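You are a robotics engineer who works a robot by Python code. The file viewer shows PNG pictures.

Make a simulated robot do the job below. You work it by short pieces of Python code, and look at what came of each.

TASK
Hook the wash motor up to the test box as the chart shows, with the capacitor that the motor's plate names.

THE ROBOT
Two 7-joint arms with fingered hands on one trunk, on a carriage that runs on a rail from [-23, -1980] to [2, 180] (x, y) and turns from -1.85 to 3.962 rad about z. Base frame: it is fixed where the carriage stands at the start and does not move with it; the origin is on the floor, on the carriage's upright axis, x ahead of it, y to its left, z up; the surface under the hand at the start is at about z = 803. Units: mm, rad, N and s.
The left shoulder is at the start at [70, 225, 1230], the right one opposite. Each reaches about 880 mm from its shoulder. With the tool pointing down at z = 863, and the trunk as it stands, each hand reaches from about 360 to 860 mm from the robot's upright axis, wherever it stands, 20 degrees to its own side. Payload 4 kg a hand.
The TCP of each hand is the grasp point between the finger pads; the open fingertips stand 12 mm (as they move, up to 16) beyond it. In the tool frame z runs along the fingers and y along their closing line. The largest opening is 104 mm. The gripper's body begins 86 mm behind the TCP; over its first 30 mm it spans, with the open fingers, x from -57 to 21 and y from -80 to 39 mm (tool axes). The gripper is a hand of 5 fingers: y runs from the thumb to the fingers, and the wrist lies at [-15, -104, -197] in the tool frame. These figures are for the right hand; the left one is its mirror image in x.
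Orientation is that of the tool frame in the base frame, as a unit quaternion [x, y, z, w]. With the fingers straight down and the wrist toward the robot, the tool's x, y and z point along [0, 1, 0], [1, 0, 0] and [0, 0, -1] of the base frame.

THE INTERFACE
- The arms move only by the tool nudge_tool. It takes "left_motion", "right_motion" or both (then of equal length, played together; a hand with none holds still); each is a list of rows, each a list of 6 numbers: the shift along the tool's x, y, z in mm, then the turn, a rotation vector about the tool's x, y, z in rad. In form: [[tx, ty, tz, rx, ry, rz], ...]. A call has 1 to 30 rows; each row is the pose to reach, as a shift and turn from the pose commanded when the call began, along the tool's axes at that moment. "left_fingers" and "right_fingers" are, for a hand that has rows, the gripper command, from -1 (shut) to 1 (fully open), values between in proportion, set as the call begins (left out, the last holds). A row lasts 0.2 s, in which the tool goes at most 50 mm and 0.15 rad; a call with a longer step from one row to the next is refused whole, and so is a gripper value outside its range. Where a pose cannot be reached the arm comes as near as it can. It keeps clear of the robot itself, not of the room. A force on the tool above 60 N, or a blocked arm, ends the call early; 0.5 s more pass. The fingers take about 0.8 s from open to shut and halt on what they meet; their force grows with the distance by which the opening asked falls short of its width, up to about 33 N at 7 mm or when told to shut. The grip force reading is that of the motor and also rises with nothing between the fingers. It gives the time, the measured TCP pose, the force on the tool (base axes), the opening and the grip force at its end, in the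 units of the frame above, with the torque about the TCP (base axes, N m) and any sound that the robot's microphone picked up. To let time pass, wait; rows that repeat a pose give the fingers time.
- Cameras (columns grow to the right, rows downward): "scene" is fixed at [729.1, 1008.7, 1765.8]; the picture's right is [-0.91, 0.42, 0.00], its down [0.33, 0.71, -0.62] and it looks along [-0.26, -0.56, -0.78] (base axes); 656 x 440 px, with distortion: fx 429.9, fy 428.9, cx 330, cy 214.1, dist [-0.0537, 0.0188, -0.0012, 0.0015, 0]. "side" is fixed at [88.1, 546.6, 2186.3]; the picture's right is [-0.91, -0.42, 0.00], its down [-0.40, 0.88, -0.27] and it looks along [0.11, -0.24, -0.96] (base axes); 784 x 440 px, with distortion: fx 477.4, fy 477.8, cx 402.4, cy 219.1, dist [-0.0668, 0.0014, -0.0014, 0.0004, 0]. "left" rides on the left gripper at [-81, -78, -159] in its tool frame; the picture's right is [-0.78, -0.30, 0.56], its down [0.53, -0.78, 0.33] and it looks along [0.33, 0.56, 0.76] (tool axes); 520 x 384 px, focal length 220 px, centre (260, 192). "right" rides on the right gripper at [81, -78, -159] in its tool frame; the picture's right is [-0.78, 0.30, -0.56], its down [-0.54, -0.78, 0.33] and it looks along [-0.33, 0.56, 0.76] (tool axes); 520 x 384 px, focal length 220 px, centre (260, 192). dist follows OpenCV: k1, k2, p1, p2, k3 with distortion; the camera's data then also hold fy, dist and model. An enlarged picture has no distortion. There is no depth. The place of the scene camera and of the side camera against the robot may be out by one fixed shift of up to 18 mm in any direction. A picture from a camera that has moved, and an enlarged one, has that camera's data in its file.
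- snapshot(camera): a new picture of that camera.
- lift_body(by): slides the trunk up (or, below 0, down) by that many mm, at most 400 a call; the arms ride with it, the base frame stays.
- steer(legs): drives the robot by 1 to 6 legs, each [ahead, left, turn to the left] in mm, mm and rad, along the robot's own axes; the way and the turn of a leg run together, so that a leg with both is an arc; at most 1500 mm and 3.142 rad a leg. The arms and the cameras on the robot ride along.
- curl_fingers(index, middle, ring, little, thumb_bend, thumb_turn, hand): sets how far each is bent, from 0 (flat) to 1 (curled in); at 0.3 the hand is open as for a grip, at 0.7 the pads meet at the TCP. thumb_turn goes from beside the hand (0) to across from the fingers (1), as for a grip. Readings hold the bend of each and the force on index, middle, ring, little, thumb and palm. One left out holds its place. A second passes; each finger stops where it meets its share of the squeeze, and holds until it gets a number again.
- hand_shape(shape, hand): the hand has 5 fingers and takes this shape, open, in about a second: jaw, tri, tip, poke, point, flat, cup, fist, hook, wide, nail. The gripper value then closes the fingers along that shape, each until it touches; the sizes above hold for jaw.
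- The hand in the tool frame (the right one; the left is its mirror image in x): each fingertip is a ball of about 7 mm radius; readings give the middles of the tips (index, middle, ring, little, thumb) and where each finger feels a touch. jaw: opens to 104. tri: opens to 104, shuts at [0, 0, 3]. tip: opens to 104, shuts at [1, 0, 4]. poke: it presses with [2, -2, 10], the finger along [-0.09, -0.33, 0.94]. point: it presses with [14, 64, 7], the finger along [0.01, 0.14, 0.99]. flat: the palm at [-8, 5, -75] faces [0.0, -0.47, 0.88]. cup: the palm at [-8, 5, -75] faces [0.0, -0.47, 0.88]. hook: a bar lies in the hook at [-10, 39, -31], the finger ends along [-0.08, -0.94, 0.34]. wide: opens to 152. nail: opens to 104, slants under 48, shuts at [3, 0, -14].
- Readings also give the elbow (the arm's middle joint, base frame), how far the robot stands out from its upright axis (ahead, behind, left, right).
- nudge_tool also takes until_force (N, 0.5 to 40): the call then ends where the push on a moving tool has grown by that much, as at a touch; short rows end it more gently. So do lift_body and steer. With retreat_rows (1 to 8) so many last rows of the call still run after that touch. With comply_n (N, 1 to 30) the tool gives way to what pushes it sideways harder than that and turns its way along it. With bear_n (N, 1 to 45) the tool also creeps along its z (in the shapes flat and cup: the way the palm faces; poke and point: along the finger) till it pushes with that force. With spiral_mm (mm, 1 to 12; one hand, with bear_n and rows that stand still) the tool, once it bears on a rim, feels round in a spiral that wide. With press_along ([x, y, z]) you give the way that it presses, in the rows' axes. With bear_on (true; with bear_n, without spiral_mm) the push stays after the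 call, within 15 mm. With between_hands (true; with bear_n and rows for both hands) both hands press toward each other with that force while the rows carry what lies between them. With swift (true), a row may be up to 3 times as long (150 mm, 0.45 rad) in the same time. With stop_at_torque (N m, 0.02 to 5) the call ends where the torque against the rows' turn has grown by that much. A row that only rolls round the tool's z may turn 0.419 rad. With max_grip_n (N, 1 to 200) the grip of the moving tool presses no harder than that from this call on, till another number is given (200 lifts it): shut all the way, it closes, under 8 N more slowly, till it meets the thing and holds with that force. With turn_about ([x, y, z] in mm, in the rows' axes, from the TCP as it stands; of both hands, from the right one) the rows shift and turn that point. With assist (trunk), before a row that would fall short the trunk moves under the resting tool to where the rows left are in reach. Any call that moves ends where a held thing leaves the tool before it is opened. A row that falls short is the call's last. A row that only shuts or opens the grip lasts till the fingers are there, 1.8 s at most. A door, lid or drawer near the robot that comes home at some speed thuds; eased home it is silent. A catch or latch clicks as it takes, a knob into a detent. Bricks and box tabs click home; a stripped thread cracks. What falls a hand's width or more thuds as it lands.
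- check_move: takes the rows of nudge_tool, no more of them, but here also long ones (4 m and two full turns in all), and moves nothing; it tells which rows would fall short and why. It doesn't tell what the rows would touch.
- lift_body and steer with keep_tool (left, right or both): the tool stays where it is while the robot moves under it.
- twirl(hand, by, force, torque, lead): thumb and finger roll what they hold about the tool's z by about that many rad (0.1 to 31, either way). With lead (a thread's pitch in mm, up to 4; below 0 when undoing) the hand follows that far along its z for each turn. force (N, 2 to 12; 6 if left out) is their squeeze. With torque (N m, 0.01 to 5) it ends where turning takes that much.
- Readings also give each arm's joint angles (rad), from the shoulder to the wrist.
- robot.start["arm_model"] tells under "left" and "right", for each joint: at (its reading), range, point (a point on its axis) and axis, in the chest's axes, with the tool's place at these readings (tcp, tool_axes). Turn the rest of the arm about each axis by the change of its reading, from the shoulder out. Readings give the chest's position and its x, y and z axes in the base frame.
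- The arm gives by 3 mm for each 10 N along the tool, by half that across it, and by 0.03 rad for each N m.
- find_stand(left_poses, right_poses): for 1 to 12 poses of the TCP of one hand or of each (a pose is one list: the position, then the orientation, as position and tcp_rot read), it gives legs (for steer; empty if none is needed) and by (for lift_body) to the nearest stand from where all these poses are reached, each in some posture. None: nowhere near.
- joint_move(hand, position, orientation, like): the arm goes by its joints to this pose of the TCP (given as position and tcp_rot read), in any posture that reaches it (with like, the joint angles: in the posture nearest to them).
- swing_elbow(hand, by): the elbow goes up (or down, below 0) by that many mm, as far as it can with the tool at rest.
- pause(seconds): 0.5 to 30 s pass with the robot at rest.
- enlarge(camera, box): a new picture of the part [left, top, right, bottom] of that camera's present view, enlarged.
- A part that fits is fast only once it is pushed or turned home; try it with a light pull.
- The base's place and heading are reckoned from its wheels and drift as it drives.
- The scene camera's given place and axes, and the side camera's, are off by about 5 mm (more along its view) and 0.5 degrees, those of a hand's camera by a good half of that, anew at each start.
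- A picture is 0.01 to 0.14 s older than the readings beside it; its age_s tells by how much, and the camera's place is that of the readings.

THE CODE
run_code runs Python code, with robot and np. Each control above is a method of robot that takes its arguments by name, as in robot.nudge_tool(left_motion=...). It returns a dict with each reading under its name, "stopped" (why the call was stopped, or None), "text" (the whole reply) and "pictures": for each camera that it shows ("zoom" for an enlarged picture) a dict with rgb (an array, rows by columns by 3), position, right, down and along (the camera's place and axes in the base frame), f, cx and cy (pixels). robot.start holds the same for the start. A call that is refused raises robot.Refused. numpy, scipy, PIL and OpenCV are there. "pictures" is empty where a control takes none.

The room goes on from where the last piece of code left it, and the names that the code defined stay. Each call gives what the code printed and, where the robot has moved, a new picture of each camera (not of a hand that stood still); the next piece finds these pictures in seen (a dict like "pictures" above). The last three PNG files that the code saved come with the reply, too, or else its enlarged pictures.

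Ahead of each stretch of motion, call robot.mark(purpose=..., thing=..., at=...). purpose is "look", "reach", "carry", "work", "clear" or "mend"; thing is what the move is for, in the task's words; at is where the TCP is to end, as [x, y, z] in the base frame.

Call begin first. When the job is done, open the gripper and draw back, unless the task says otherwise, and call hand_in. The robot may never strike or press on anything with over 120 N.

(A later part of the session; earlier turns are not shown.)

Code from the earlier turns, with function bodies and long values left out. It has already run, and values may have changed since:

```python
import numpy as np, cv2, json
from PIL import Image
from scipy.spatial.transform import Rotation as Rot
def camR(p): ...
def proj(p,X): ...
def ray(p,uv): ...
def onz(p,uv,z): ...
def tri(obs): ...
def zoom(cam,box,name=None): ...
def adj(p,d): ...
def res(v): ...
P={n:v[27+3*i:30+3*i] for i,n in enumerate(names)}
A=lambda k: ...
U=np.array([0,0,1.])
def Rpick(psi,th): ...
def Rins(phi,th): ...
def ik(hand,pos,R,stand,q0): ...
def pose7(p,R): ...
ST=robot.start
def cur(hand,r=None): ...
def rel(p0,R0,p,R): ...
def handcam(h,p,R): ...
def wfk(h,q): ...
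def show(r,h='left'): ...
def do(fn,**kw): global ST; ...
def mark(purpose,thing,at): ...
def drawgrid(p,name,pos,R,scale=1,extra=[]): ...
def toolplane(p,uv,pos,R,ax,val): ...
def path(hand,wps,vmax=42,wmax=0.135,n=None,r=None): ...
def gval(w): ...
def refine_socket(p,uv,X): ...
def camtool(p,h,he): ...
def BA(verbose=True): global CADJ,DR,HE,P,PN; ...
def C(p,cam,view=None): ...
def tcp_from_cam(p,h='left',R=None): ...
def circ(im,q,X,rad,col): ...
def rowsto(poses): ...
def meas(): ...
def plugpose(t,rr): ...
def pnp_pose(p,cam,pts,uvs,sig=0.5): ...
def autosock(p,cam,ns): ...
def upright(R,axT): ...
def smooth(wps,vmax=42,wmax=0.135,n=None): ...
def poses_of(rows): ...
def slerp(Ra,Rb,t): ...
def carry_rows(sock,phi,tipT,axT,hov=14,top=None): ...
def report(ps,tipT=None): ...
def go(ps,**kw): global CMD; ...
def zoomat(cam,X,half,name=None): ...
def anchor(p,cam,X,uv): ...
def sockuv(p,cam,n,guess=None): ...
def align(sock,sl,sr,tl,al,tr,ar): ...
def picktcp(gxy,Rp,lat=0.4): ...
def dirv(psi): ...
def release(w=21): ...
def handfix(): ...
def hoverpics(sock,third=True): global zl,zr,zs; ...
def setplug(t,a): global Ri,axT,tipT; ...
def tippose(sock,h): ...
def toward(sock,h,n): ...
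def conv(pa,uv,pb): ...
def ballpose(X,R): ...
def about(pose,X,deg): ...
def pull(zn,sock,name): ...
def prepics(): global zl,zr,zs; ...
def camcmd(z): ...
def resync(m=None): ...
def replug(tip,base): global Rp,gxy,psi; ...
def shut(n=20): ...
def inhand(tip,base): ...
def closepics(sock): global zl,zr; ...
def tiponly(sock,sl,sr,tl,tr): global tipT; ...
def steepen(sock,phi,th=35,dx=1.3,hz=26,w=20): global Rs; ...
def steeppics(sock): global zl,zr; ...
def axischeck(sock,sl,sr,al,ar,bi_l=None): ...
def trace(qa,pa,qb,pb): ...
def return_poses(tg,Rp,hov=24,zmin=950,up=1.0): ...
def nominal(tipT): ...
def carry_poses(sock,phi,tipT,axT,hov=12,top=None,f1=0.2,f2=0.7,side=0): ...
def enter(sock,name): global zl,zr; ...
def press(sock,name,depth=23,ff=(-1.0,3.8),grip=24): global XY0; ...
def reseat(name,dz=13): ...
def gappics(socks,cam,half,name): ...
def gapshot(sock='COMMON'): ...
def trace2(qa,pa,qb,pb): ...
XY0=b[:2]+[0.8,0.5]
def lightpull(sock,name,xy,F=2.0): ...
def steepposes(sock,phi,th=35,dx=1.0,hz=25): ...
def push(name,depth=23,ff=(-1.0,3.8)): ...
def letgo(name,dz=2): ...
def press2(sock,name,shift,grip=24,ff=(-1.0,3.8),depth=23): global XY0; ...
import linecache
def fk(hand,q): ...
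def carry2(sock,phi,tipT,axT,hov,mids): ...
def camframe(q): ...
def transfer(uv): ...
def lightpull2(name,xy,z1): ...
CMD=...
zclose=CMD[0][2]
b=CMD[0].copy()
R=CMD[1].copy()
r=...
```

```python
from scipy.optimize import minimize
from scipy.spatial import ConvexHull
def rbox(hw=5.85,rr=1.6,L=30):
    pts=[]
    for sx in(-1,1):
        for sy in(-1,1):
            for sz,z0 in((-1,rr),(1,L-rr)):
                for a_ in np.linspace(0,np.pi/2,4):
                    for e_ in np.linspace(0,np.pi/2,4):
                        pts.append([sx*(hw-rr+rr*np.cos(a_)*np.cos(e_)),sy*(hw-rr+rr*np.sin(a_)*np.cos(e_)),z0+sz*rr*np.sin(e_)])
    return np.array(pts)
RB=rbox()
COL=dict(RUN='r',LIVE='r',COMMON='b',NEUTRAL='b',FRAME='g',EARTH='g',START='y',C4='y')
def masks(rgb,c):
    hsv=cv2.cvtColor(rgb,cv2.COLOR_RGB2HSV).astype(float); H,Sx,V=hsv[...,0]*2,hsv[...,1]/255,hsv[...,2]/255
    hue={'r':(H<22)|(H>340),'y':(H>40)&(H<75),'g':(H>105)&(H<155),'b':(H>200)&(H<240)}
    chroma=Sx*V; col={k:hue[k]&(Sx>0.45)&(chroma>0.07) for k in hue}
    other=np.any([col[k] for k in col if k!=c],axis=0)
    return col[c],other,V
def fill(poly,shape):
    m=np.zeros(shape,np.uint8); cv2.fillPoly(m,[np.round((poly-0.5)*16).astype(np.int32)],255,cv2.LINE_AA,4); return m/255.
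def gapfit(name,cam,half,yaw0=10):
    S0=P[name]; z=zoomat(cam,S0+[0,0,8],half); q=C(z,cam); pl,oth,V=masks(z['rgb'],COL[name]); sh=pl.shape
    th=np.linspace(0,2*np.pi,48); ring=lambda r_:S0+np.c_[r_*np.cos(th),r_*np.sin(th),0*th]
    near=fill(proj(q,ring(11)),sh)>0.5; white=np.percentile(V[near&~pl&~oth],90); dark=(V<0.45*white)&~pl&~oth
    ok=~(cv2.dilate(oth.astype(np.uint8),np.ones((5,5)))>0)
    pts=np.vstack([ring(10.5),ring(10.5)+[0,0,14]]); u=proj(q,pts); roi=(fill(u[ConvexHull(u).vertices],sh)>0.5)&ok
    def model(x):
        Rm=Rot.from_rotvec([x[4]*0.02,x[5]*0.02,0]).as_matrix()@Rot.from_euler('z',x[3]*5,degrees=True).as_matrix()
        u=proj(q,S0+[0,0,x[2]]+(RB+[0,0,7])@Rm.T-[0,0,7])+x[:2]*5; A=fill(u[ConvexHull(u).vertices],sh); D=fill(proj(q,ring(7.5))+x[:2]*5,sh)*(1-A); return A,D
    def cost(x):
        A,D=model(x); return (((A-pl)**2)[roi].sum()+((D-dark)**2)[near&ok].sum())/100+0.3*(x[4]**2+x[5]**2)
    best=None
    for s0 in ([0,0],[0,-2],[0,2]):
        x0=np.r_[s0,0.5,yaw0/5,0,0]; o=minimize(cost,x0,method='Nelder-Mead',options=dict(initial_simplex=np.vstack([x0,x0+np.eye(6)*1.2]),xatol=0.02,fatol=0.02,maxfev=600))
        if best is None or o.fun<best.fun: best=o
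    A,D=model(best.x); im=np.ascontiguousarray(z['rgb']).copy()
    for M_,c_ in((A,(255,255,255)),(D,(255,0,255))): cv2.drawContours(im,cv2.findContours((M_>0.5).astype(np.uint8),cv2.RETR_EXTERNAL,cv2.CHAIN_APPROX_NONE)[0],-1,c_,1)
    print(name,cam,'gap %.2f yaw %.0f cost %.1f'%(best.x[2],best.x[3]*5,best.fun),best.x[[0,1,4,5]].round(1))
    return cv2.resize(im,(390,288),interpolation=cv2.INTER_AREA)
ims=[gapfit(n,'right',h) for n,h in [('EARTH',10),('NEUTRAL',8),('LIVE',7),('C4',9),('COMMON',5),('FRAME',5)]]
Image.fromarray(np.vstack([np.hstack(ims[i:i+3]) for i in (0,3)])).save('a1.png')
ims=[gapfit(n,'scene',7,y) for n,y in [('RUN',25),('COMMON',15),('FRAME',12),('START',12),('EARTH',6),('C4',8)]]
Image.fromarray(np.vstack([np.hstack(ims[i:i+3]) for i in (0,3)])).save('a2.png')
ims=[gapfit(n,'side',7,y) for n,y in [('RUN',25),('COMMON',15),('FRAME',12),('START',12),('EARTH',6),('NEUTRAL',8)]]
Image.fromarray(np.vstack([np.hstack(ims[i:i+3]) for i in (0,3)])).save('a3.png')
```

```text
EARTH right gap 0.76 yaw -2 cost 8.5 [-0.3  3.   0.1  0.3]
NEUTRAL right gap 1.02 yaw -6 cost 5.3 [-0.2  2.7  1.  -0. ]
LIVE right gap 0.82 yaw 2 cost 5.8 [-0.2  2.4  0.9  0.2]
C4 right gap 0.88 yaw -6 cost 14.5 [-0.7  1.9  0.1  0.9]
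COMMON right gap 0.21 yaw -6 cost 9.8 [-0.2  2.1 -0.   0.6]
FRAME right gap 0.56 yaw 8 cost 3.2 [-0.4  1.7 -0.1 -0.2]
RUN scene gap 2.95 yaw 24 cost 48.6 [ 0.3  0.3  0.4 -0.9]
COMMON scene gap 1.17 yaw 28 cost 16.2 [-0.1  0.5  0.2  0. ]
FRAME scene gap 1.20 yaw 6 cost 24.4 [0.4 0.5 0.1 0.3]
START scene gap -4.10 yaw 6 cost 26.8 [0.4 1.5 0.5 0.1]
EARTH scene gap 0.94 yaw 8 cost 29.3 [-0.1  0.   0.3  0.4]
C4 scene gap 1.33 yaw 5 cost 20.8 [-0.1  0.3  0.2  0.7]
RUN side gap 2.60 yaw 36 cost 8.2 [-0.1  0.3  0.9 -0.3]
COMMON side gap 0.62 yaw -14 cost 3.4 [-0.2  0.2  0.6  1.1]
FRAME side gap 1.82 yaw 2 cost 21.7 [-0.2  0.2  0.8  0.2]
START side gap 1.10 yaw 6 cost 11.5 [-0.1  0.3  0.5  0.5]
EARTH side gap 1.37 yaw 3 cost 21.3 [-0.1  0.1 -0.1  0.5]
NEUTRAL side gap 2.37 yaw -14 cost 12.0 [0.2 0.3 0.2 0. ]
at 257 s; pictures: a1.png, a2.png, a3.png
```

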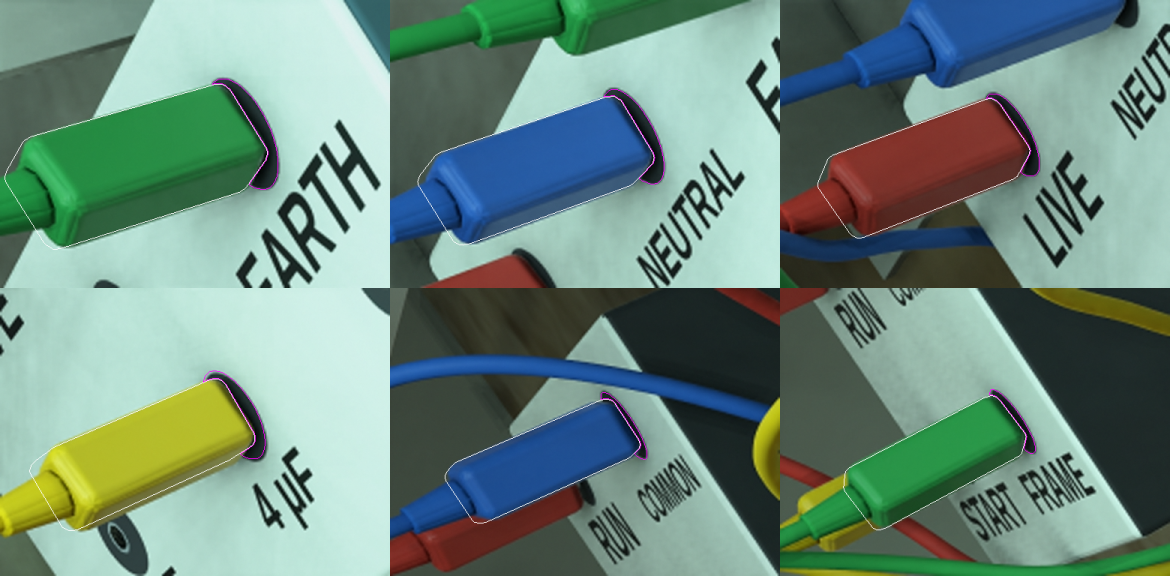

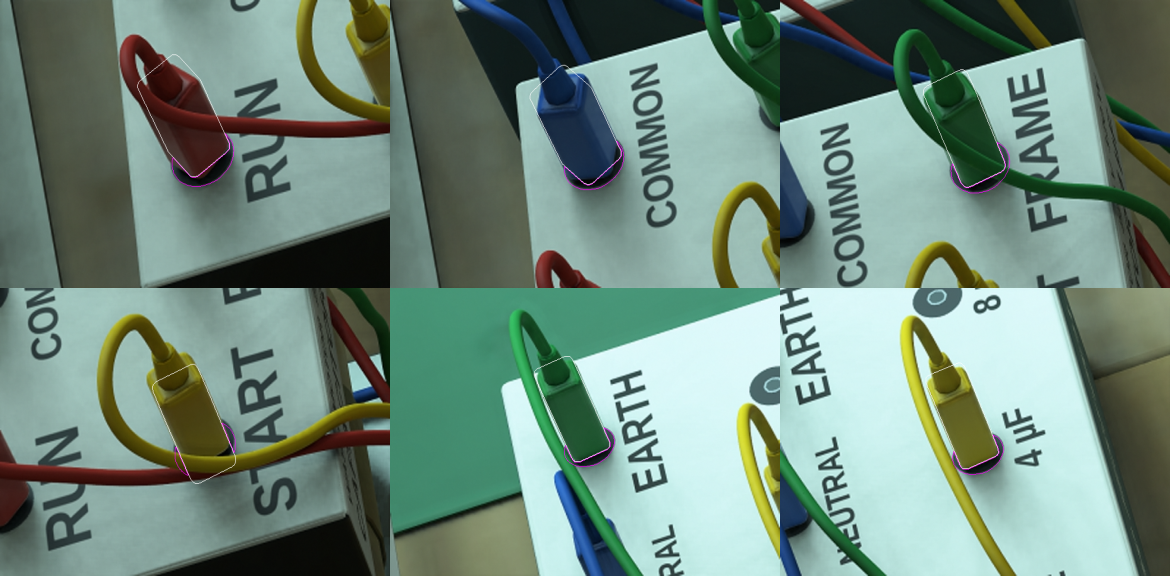

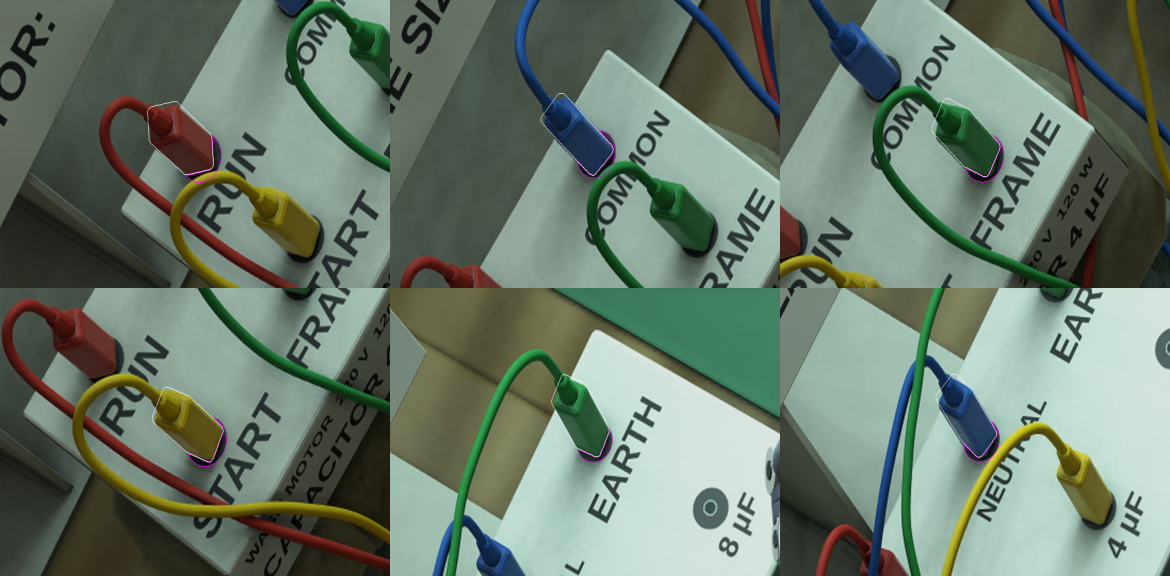

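```python
X=(P['RUN']+P['COMMON'])/2+[-15,5,30]
zr=zoomat('right',X,17,'a1.png'); zs=zoomat('scene',P['RUN']+[-22,-10,25],20,'a2.png'); zd=zoomat('side',P['RUN']+[-22,-10,25],20,'a3.png')
Image.fromarray(zr['rgb']).resize((1040,768),Image.LANCZOS).save('a1.png')
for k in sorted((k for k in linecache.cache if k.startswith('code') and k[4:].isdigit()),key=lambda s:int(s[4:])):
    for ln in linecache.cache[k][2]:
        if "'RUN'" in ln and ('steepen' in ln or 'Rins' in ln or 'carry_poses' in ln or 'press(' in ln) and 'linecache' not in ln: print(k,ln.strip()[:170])
```

```text
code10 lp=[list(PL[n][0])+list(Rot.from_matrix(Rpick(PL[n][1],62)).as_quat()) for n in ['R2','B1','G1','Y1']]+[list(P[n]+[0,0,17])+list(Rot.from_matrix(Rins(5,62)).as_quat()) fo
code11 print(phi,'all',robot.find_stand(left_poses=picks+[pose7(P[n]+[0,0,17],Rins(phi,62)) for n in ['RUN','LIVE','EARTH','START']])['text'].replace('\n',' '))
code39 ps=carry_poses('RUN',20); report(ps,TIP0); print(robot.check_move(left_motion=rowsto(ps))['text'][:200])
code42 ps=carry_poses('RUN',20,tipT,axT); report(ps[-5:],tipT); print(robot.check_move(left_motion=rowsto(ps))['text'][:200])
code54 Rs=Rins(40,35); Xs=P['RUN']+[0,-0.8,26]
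at 257 s; pictures: a2.png, a3.png, a1.png
```

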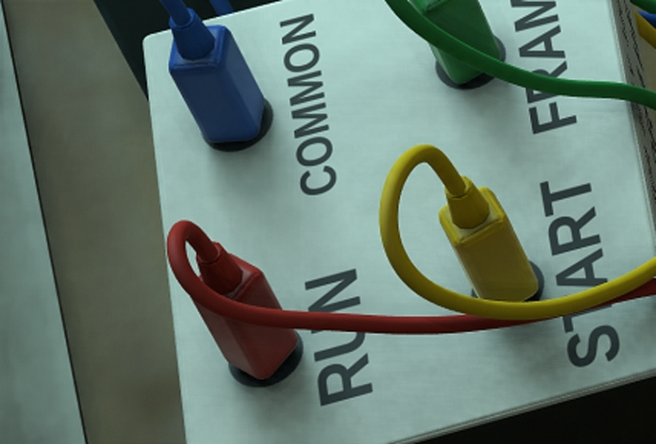

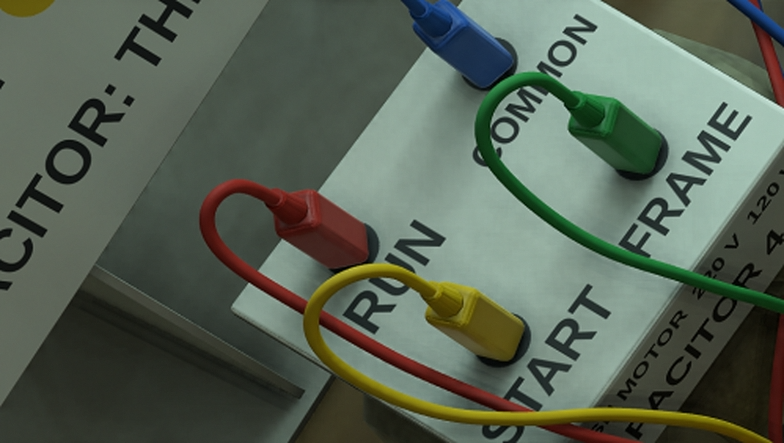

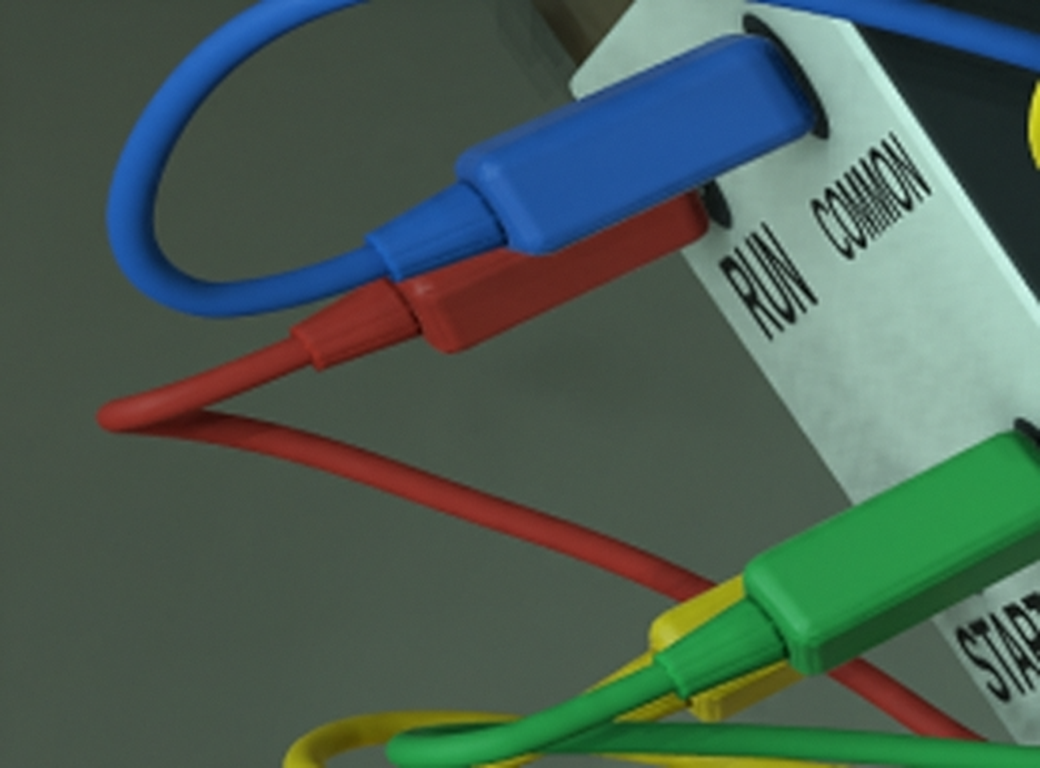

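```python
qr=C(zr,'right'); qs=C(zs,'scene'); qd=C(zd,'side')
for nm,ur,us,ud in [('RUN',(153,175),(208,252),(276,200)),('COMMON',(190,130),(183,21),(421,9))]:
    X,e=tri([(qr,ur),(qs,us),(qd,ud)]); print(nm,'cone end',X-P[nm],np.round(e,2))
S_=P['RUN']; ph=38; hh=dirv(ph); ll=np.cross(U,hh)
def tr(qa,pa,qb,pb,nm):
    pb=np.array(pb,float); dense=np.vstack([np.linspace(pb[i],pb[i+1],20) for i in range(len(pb)-1)])
    for uv in pa:
        X,e=min((tri([(qa,uv),(qb,w)]) for w in dense),key=lambda x:x[1][0]); d=X-S_; print(nm,X.round(),'h %.0f l %.0f z %.0f'%(d@hh,d@ll,d[2]),round(e[0],1))
tr(qs,[(181,230),(180,265),(210,300),(260,315),(320,321),(400,324),(470,321)],qd,[(260,190),(235,186),(212,205),(209,235),(235,263),(290,298),(350,335),(420,370),(500,405),(570,432)],'red')
tr(qs,[(445,165),(420,153),(395,180),(389,220),(405,270),(450,300),(510,310)],qd,[(425,285),(390,271),(350,274),(320,295),(311,325),(330,362),(380,393),(450,415),(530,418)],'yellow')
Rs=Rins(ph,35); Xs=S_+hh*0.7+[0,0,24]; fin=ballpose(Xs,Rs); back=-Rs[:,2]
p0,R0=CMD
w=[(np.array([700,290,1015.]),slerp(R0,Rs,0.5)),(fin[0]+back*85-hh*12,slerp(R0,Rs,0.97)),(fin[0]+back*45,Rs)]
ps=poses_of(smooth(w)); report(ps)
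print(robot.check_move(left_motion=rowsto(ps+[fin,(fin[0]-[0,0,16],Rs)]))['text'])
a_=zoomat('scene',CMD[0]+CMD[1]@[0,-20,-40],24,'a1.png'); b_=zoomat('right',CMD[0]+CMD[1]@[0,-20,-40],60,'a2.png'); c_=zoomat('side',CMD[0]+CMD[1]@[0,-20,-40],24,'a3.png')
```

```text
RUN cone end [-0.68  0.5  41.59] [0.5  0.84 0.37]
COMMON cone end [-0.42  0.47 40.46] [0.58 0.74 0.52]
red [844. 445. 990.] h 3 l 1 z 55 0.1
red [848. 442. 976.] h 5 l -4 z 41 0.0
red [842. 460. 986.] h 11 l 13 z 50 0.0
red [835. 462. 979.] h 7 l 20 z 43 0.1
red [825. 464. 971.] h 0 l 27 z 36 0.2
red [812. 465. 962.] h -10 l 36 z 27 0.1
red [799. 465. 954.] h -19 l 44 z 19 0.0
yellow [ 790.  471. 1017.] h -23 l 54 z 82 0.0
yellow [ 794.  463. 1013.] h -24 l 46 z 78 0.0
yellow [802. 455. 996.] h -24 l 34 z 61 0.0
yellow [805. 463. 995.] h -16 l 39 z 60 0.0
yellow [806. 470. 987.] h -11 l 44 z 52 0.0
yellow [800. 475. 979.] h -13 l 51 z 43 0.1
yellow [790. 475. 968.] h -21 l 57 z 33 0.1
[670. 185. 984.] tip  cam [ 501.  233. 1068.] wrist [ 552.  269. 1154.]
[678. 227. 998.] tip  cam [ 506.  260. 1082.] wrist [ 554.  300. 1168.]
[ 691.  266. 1009.] tip  cam [ 516.  285. 1093.] wrist [ 561.  329. 1179.]
[ 706.  303. 1017.] tip  cam [ 530.  308. 1101.] wrist [ 571.  356. 1187.]
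[ 731.  339. 1024.] tip  cam [ 555.  333. 1108.] wrist [ 592.  383. 1194.]
[ 761.  373. 1029.] tip  cam [ 586.  354. 1113.] wrist [ 620.  407. 1199.]
[ 791.  402. 1032.] tip  cam [ 618.  370. 1116.] wrist [ 648.  425. 1202.]
[ 811.  418. 1015.] tip  cam [ 638.  384. 1099.] wrist [ 667.  439. 1185.]
[820. 425. 999.] tip  cam [ 648.  390. 1083.] wrist [ 677.  445. 1169.]
every row is in reach
left fingertips at the last pose, as now bent (base frame): [[852.0, 430.0, 944.0], [823.0, 434.0, 991.0], [827.0, 441.0, 1008.0], [831.0, 445.0, 1019.0], [831.0, 458.0, 945.0]]
at 257 s; pictures: scene, side, a1.png, a2.png, a3.png
```

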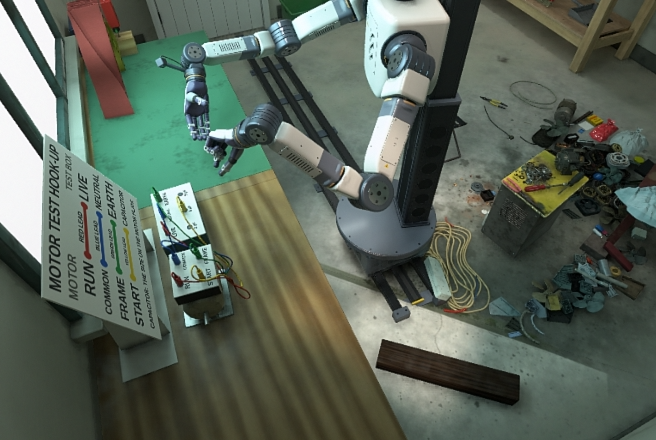

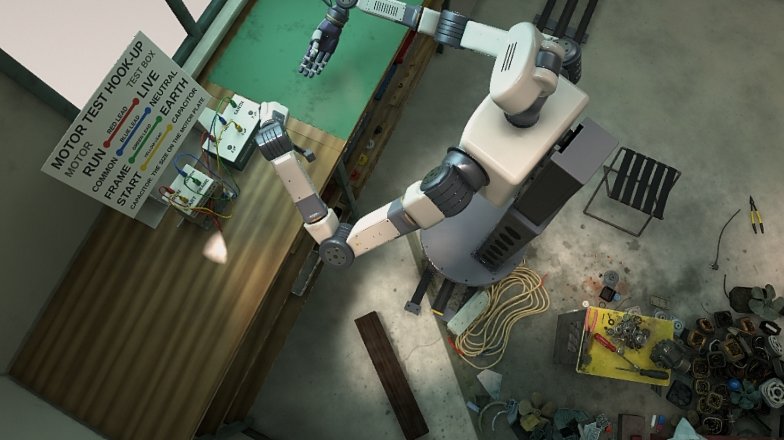

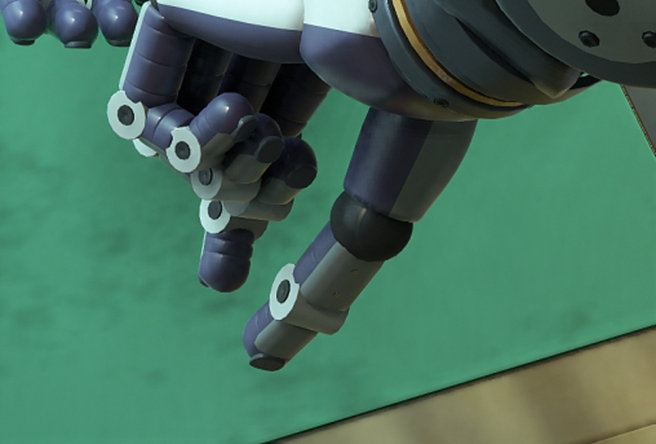

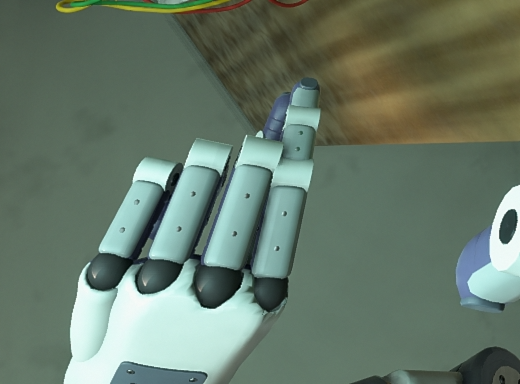

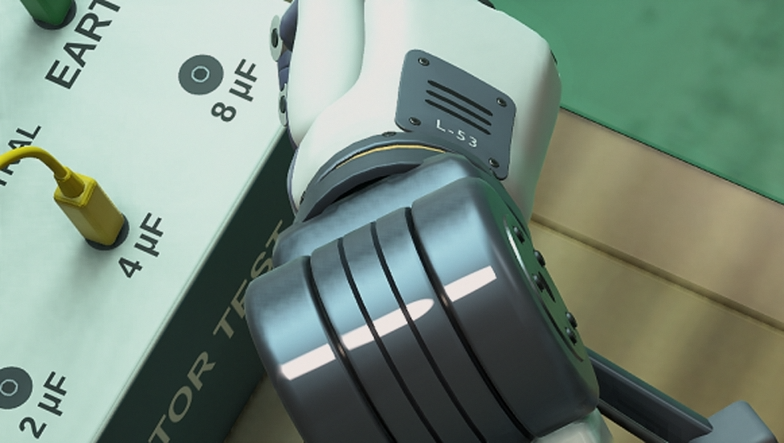

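```python
ql=camcmd(robot.snapshot(camera='left')['pictures']['left'])
X,e=tri([(ql,(197,237)),(C(a_,'scene'),(372,226))]); mcp=CMD[1].T@(X-CMD[0]); print('thumb MCP in tool',mcp,e)
Xm=fin[0]+Rs@mcp; print('MCP at the final pose',Xm,'to START cone top',np.linalg.norm(Xm-(P['START']+[0,0,40.5])))
if np.linalg.norm(Xm-(P['START']+[0,0,40.5]))>20:
    ps=poses_of(smooth(w+[(fin[0]+back*22,Rs)])); mark('reach','red lead plug in RUN, to press it fully home',fin[0]); r=go(ps,until_force=6) if False else go(ps)
    zl=zoomat('left',S_+[0,0,22],40,'a1.png'); zr=zoomat('right',S_+[0,0,35],20,'a2.png'); zs=zoomat('scene',S_+[-15,0,30],20,'a3.png')
```

```text
thumb MCP in tool [  1.84 -24.43 -61.18] [15.78162770726847, 15.781627707268267]
MCP at the final pose [ 799.23  439.73 1013.35] to START cone top 38.97719694205596
t 259.5 stopped: None
  pos [830.4, 435.0, 981.1] F [0.7, -0.1, 1.8] T [0.05, 0.05, 0.01] w 18.4 grip 0.0 ff [0.1, 0.0, 0.0, 0.1, 0.1, 0.0]
  q [0.984, 0.876, -0.096, 0.888, -2.196, 1.19, 1.829] elbow [395.3, 387.8, 1043.2] chest [-0.6, -0.9, 1147.7]
   left joints allow a turn about the tool's z of : [0.524, -0.873]
  meas [[830.4, 435.0, 981.1], [830.8, 434.3, 981.5]] cmd [830.79 433.39 980.2 ] rot err [-0.02 -0.08 -0.2 ] touch None
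at 260 s; pictures: scene, left, side, a1.png, a2.png, a3.png
```

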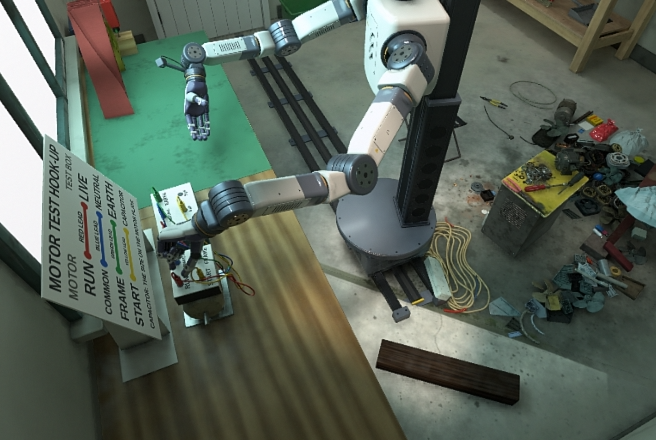

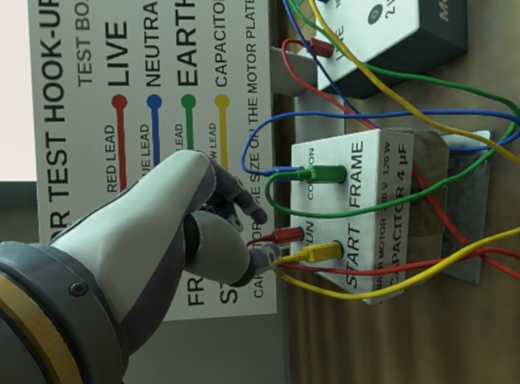

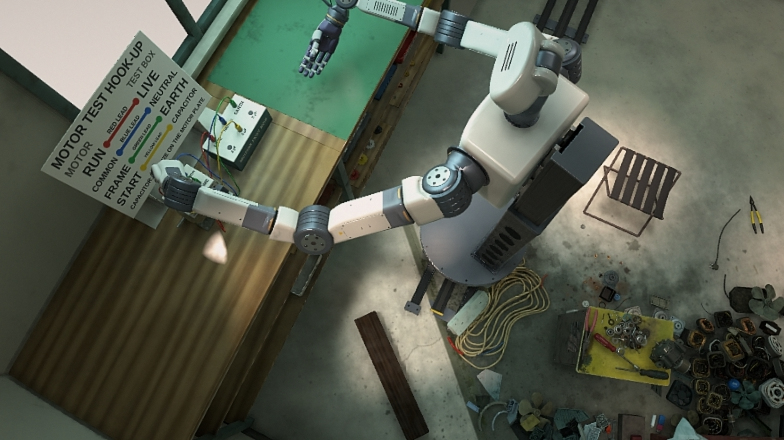

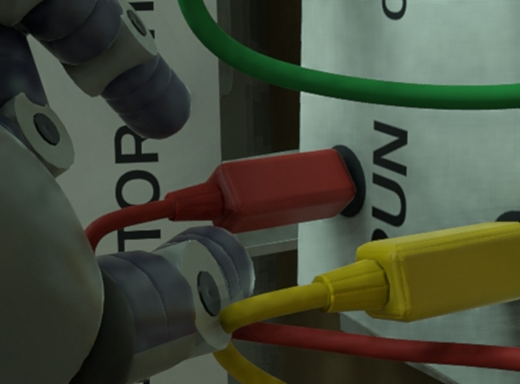

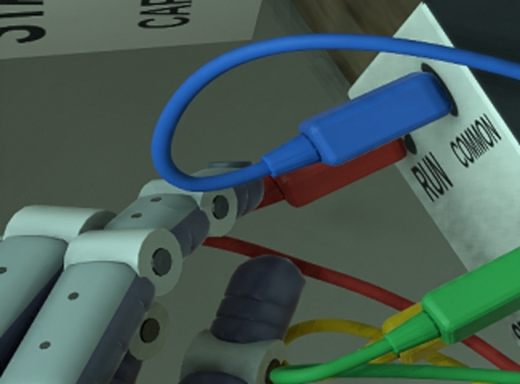

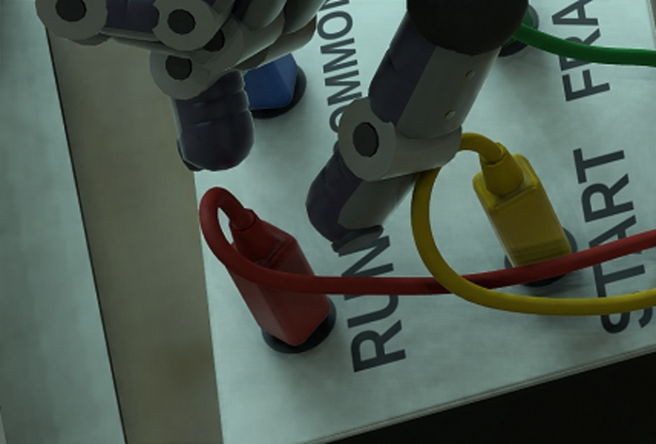

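```python
ql=anchor(zl,'left',S_,np.array([346.,181])); qs=anchor(zs,'scene',S_,np.array([298.,319]))
rear,e=tri([(ql,(173,207)),(qs,(243,220))]); print('rear',rear-S_,e); a=(rear-S_)/(rear-S_)[2]
f=np.array(ST['left_fingertips']); tc=tcp_from_cam(zl)+ql['position']-C(zl,'left')['position']+np.array([0.3,0,-0.8])
mid=tc+CMD[1]@((f[0]+f[4])/2); goal=S_+a*24.5+hh*0.3; D=goal-mid; print('move',D,'planned',fin[0]-CMD[0],f[[0,4]])
for nm,ul,us in [('index',(157,107),(218,132)),('thumb',(222,262),(340,207))]:
    X,e=tri([(ql,ul),(qs,us)]); print(nm,X-S_,np.round(e,1),'model',tc+CMD[1]@f[0 if nm=='index' else 4]-S_)
if np.linalg.norm(D-(fin[0]-CMD[0]))<4:
    b=CMD[0].copy(); mark('reach','red lead plug in RUN, to press it fully home',b+D)
    r=go([(b+D*s_,Rs) for s_ in (0.3,0.65,0.9,1,1)],until_force=5); print(r.get('left_mean force'))
    zl=zoomat('left',S_+[0,0,22],40,'a1.png'); zr=zoomat('right',S_+[0,0,30],20,'a2.png'); zs=zoomat('scene',S_+[-15,0,30],20,'a3.png')
```

```text
rear [-0.02  0.38 40.63] [0.1692713938708822, 0.16927139387088172]
move [ 10.76   6.08 -19.13] planned [  9.94   7.77 -18.02] [[ -0.6  17.1   4.2]
 [  0.9 -18.6   2.7]]
index [ -0.18 -19.65  43.69] [0.4 0.4] model [  0.31 -19.85  42.58]
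thumb [-18.86   6.37  41.13] [0.4 0.4] model [-21.38   8.51  44.67]
t 261.2 stopped: None
  pos [842.2, 440.6, 963.3] F [0.4, -0.1, 2.2] T [0.03, 0.1, 0.0] w 19.1 grip 0.1 ff [0.1, 0.0, 0.1, 0.0, 0.1, 0.1]
  q [1.018, 0.853, -0.113, 0.787, -2.201, 1.138, 1.772] elbow [399.8, 377.7, 1048.1] chest [-0.6, -1.0, 1147.7]
   left joints allow a turn about the tool's z of : [0.349, -0.873]
  meas [[842.2, 440.6, 963.3], [841.4, 440.1, 963.3]] cmd [841.55 439.47 961.07] rot err [0.23 0.21 0.3 ] touch None
None
at 263 s; pictures: scene, left, side, a1.png, a2.png, a3.png
```

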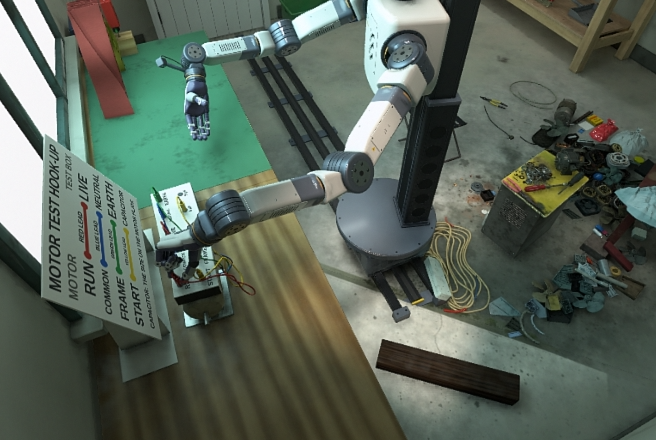

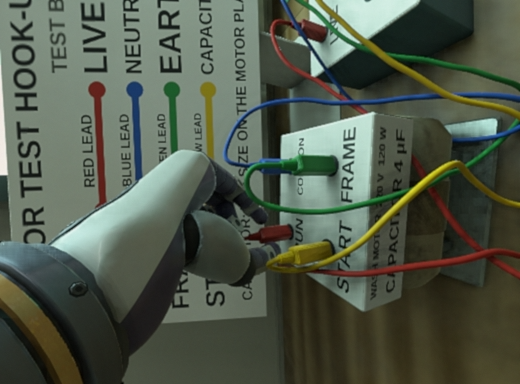

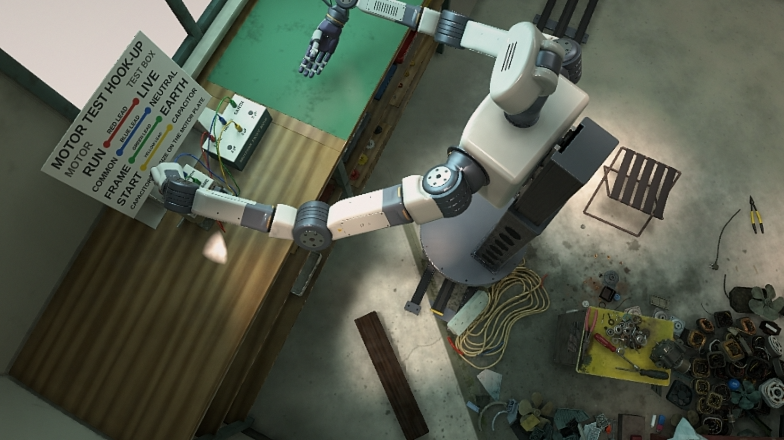

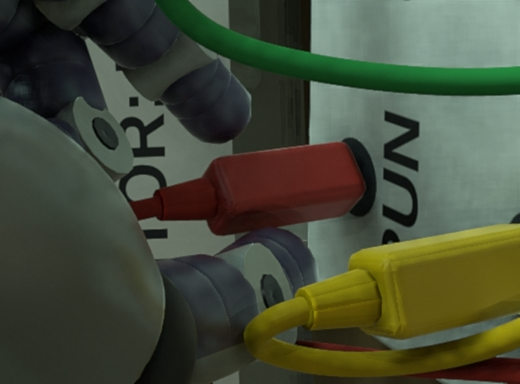

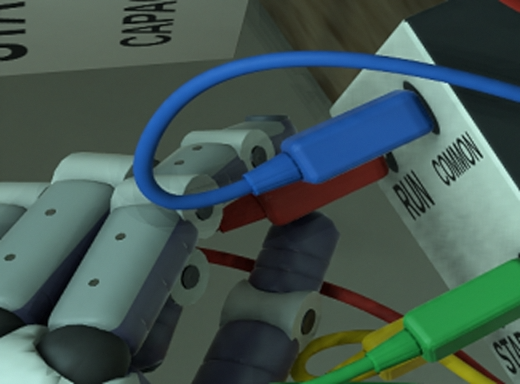

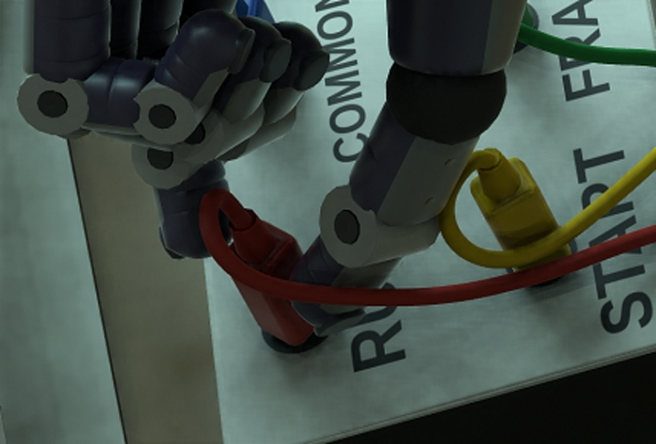

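```python
zclose=CMD[0][2]
r=press2('RUN','red lead plug in RUN',(0,0),ff=(0.0,2.6),depth=17)
zl=zoomat('left',S_+[0,0,22],40,'a1.png'); zr=zoomat('right',S_+[0,0,20],14,'a2.png'); zs=zoomat('scene',S_+[-15,0,30],20,'a3.png')
```

```text
t 263.9 stopped: None
  pos [841.5, 441.0, 961.4] F [-0.4, -1.1, -0.3] T [-0.02, 0.01, 0.03] w 3.7 grip 23.5 ff [23.5, 0.1, 0.0, 0.0, 23.1, 0.0]
  q [1.011, 0.853, -0.108, 0.792, -2.199, 1.136, 1.773] elbow [399.1, 377.1, 1043.1] chest [-0.3, -0.8, 1147.6]
   left joints allow a turn about the tool's z of : [0.349, -0.873]
  meas [[841.5, 441.0, 961.4], [841.3, 440.0, 961.8]] cmd [841.55 439.47 961.07] rot err [0.06 0.03 0.22] touch [[-0.5, 4.9, 4.4], None, None, None, [1.0, -7.2, 3.3]]
[[ -0.8   8.8   4. ]
 [  9.3  -3.9 -53.8]
 [ 25.1  -7.3 -62.7]
 [ 36.5  -7.5 -66.3]
 [  0.8 -10.8   3. ]]
t 266.2 stopped: None
  pos [841.5, 440.9, 959.1] F [-0.2, -2.2, 17.8] T [-0.06, -0.09, -0.01] w 3.7 grip 24.0 ff [26.7, 0.0, 0.0, 0.0, 25.0, 0.1]
  q [0.988, 0.853, -0.098, 0.792, -2.182, 1.108, 1.759] elbow [396.6, 378.1, 1040.2] chest [-3.3, -2.9, 1148.6]
   left joints allow a turn about the tool's z of : [0.349, -0.873]
  meas [[841.5, 440.9, 959.1], [840.2, 439.6, 958.8]] cmd [841.55 442.07 944.07] rot err [-0.2  -1.21  0.37] touch [[-0.6, 5.5, 4.3], None, None, None, [2.9, -5.4, 2.3]]
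[[-0.8, 8.8, 4.0], [8.4, -3.0, -58.6], [24.9, -5.5, -64.7], [37.2, -6.6, -70.3], [3.1, -11.6, 2.9]]
at 266 s; pictures: scene, left, side, a1.png, a2.png, a3.png
```

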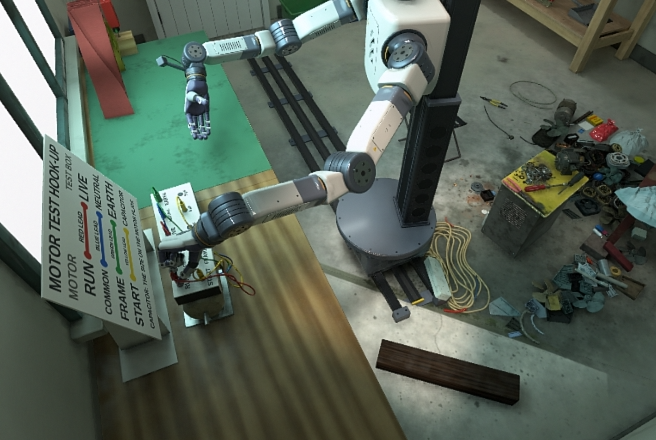

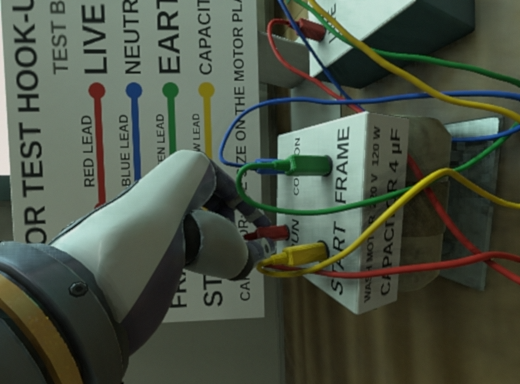

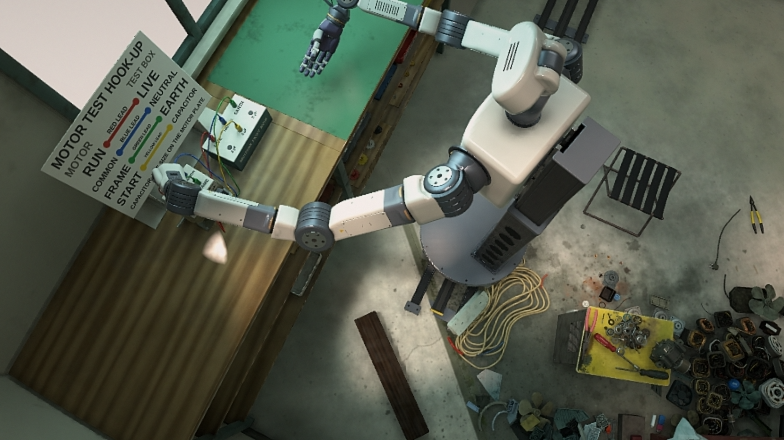

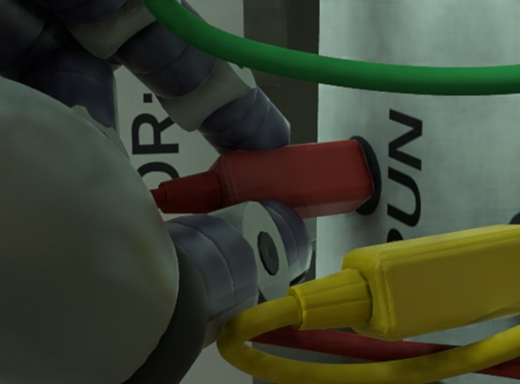

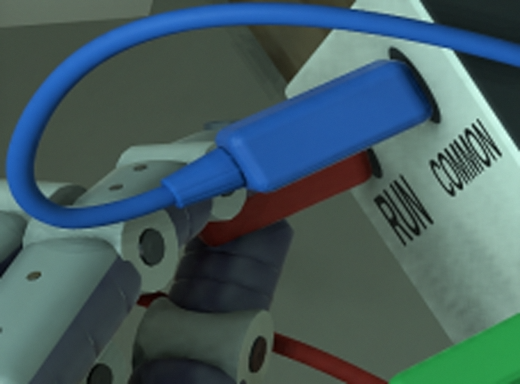

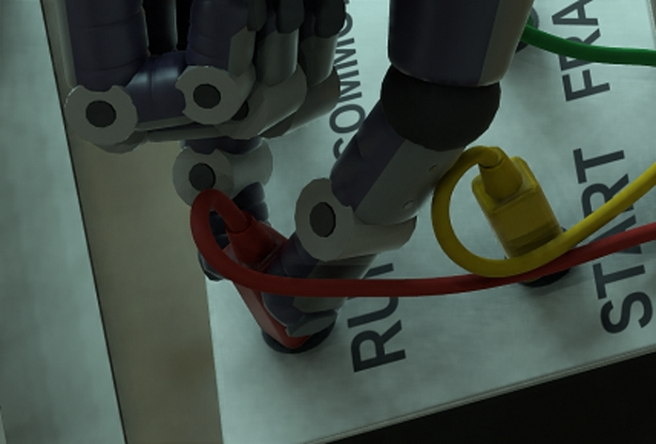

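```python
def masks(rgb,c):
    rgb=cv2.GaussianBlur(rgb,(5,5),0)
    hsv=cv2.cvtColor(rgb,cv2.COLOR_RGB2HSV).astype(float); H,Sx,V=hsv[...,0]*2,hsv[...,1]/255,hsv[...,2]/255
    hue={'r':(H<30)|(H>330),'y':(H>40)&(H<80),'g':(H>105)&(H<150),'b':(H>205)&(H<240)}
    chroma=Sx*V; col={k:hue[k]&(Sx>(0.25 if k=='r' else 0.5))&(chroma>0.035) for k in hue}
    other=np.any([col[k] for k in col if k!=c],axis=0)
    return col[c],other,V
ims=[]
for n,h in [('RUN',18),('FRAME',22),('START',22),('COMMON',18)]:
    z=zoomat('left',P[n]+[0,0,5],h); ims.append(np.clip((z['rgb']/255.)**0.6*300,0,255).astype(np.uint8))
Image.fromarray(np.vstack([np.hstack(ims[:2]),np.hstack(ims[2:])])).save('a1.png')
im=gapfit('RUN','scene',7,38); Image.fromarray(im).resize((780,576)).save('a2.png')
z=zoomat('right',P['RUN']+[-3,-10,6],6); q=C(z,'right'); Image.fromarray(np.clip((z['rgb']/255.)**0.7*280,0,255).astype(np.uint8)).save('a3.png')
th_=np.linspace(0,2*np.pi,90)
for n,yaw in (('RUN',38),('RUN',25),('COMMON',-8),('COMMON',15)):
    ax=proj(q,P[n])[0]-proj(q,P[n]+[0,0,1])[0]; sc=np.linalg.norm(ax); ax/=sc; nrm=np.array([-ax[1],ax[0]])
    d_=proj(q,P[n]+np.c_[7.5*np.cos(th_),7.5*np.sin(th_),0*th_]); b_=proj(q,P[n]+RB@Rot.from_euler('z',yaw,degrees=True).as_matrix().T)
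    de=d_[np.argmax(d_@nrm)]; lo=b_[(b_@nrm)>(b_@nrm).max()-1.2*sc]; be=lo[np.argmax(lo@ax)]
    print(n,yaw,'px/mm %.1f'%sc,'disc end',de,'body corner',be,'offset mm at zero gap %.2f'%((de-be)@ax/sc),ax)
```

```text
RUN scene gap 20.11 yaw -5 cost 73.3 [ 0.4  1.  -0.7  0.5]
RUN 38 px/mm 7.0 disc end [312.53 208.53] body corner [309.05 203.46] offset mm at zero gap 0.15 [ 0.91 -0.41]
RUN 25 px/mm 7.0 disc end [312.53 208.53] body corner [307.22 204.56] offset mm at zero gap 0.46 [ 0.91 -0.41]
COMMON -8 px/mm 7.4 disc end [381.37 144.79] body corner [375.46 130.42] offset mm at zero gap -0.07 [ 0.91 -0.41]
COMMON 15 px/mm 7.4 disc end [381.37 144.79] body corner [373.16 140.17] offset mm at zero gap 0.75 [ 0.91 -0.41]
at 266 s; pictures: a1.png, a2.png, a3.png
```

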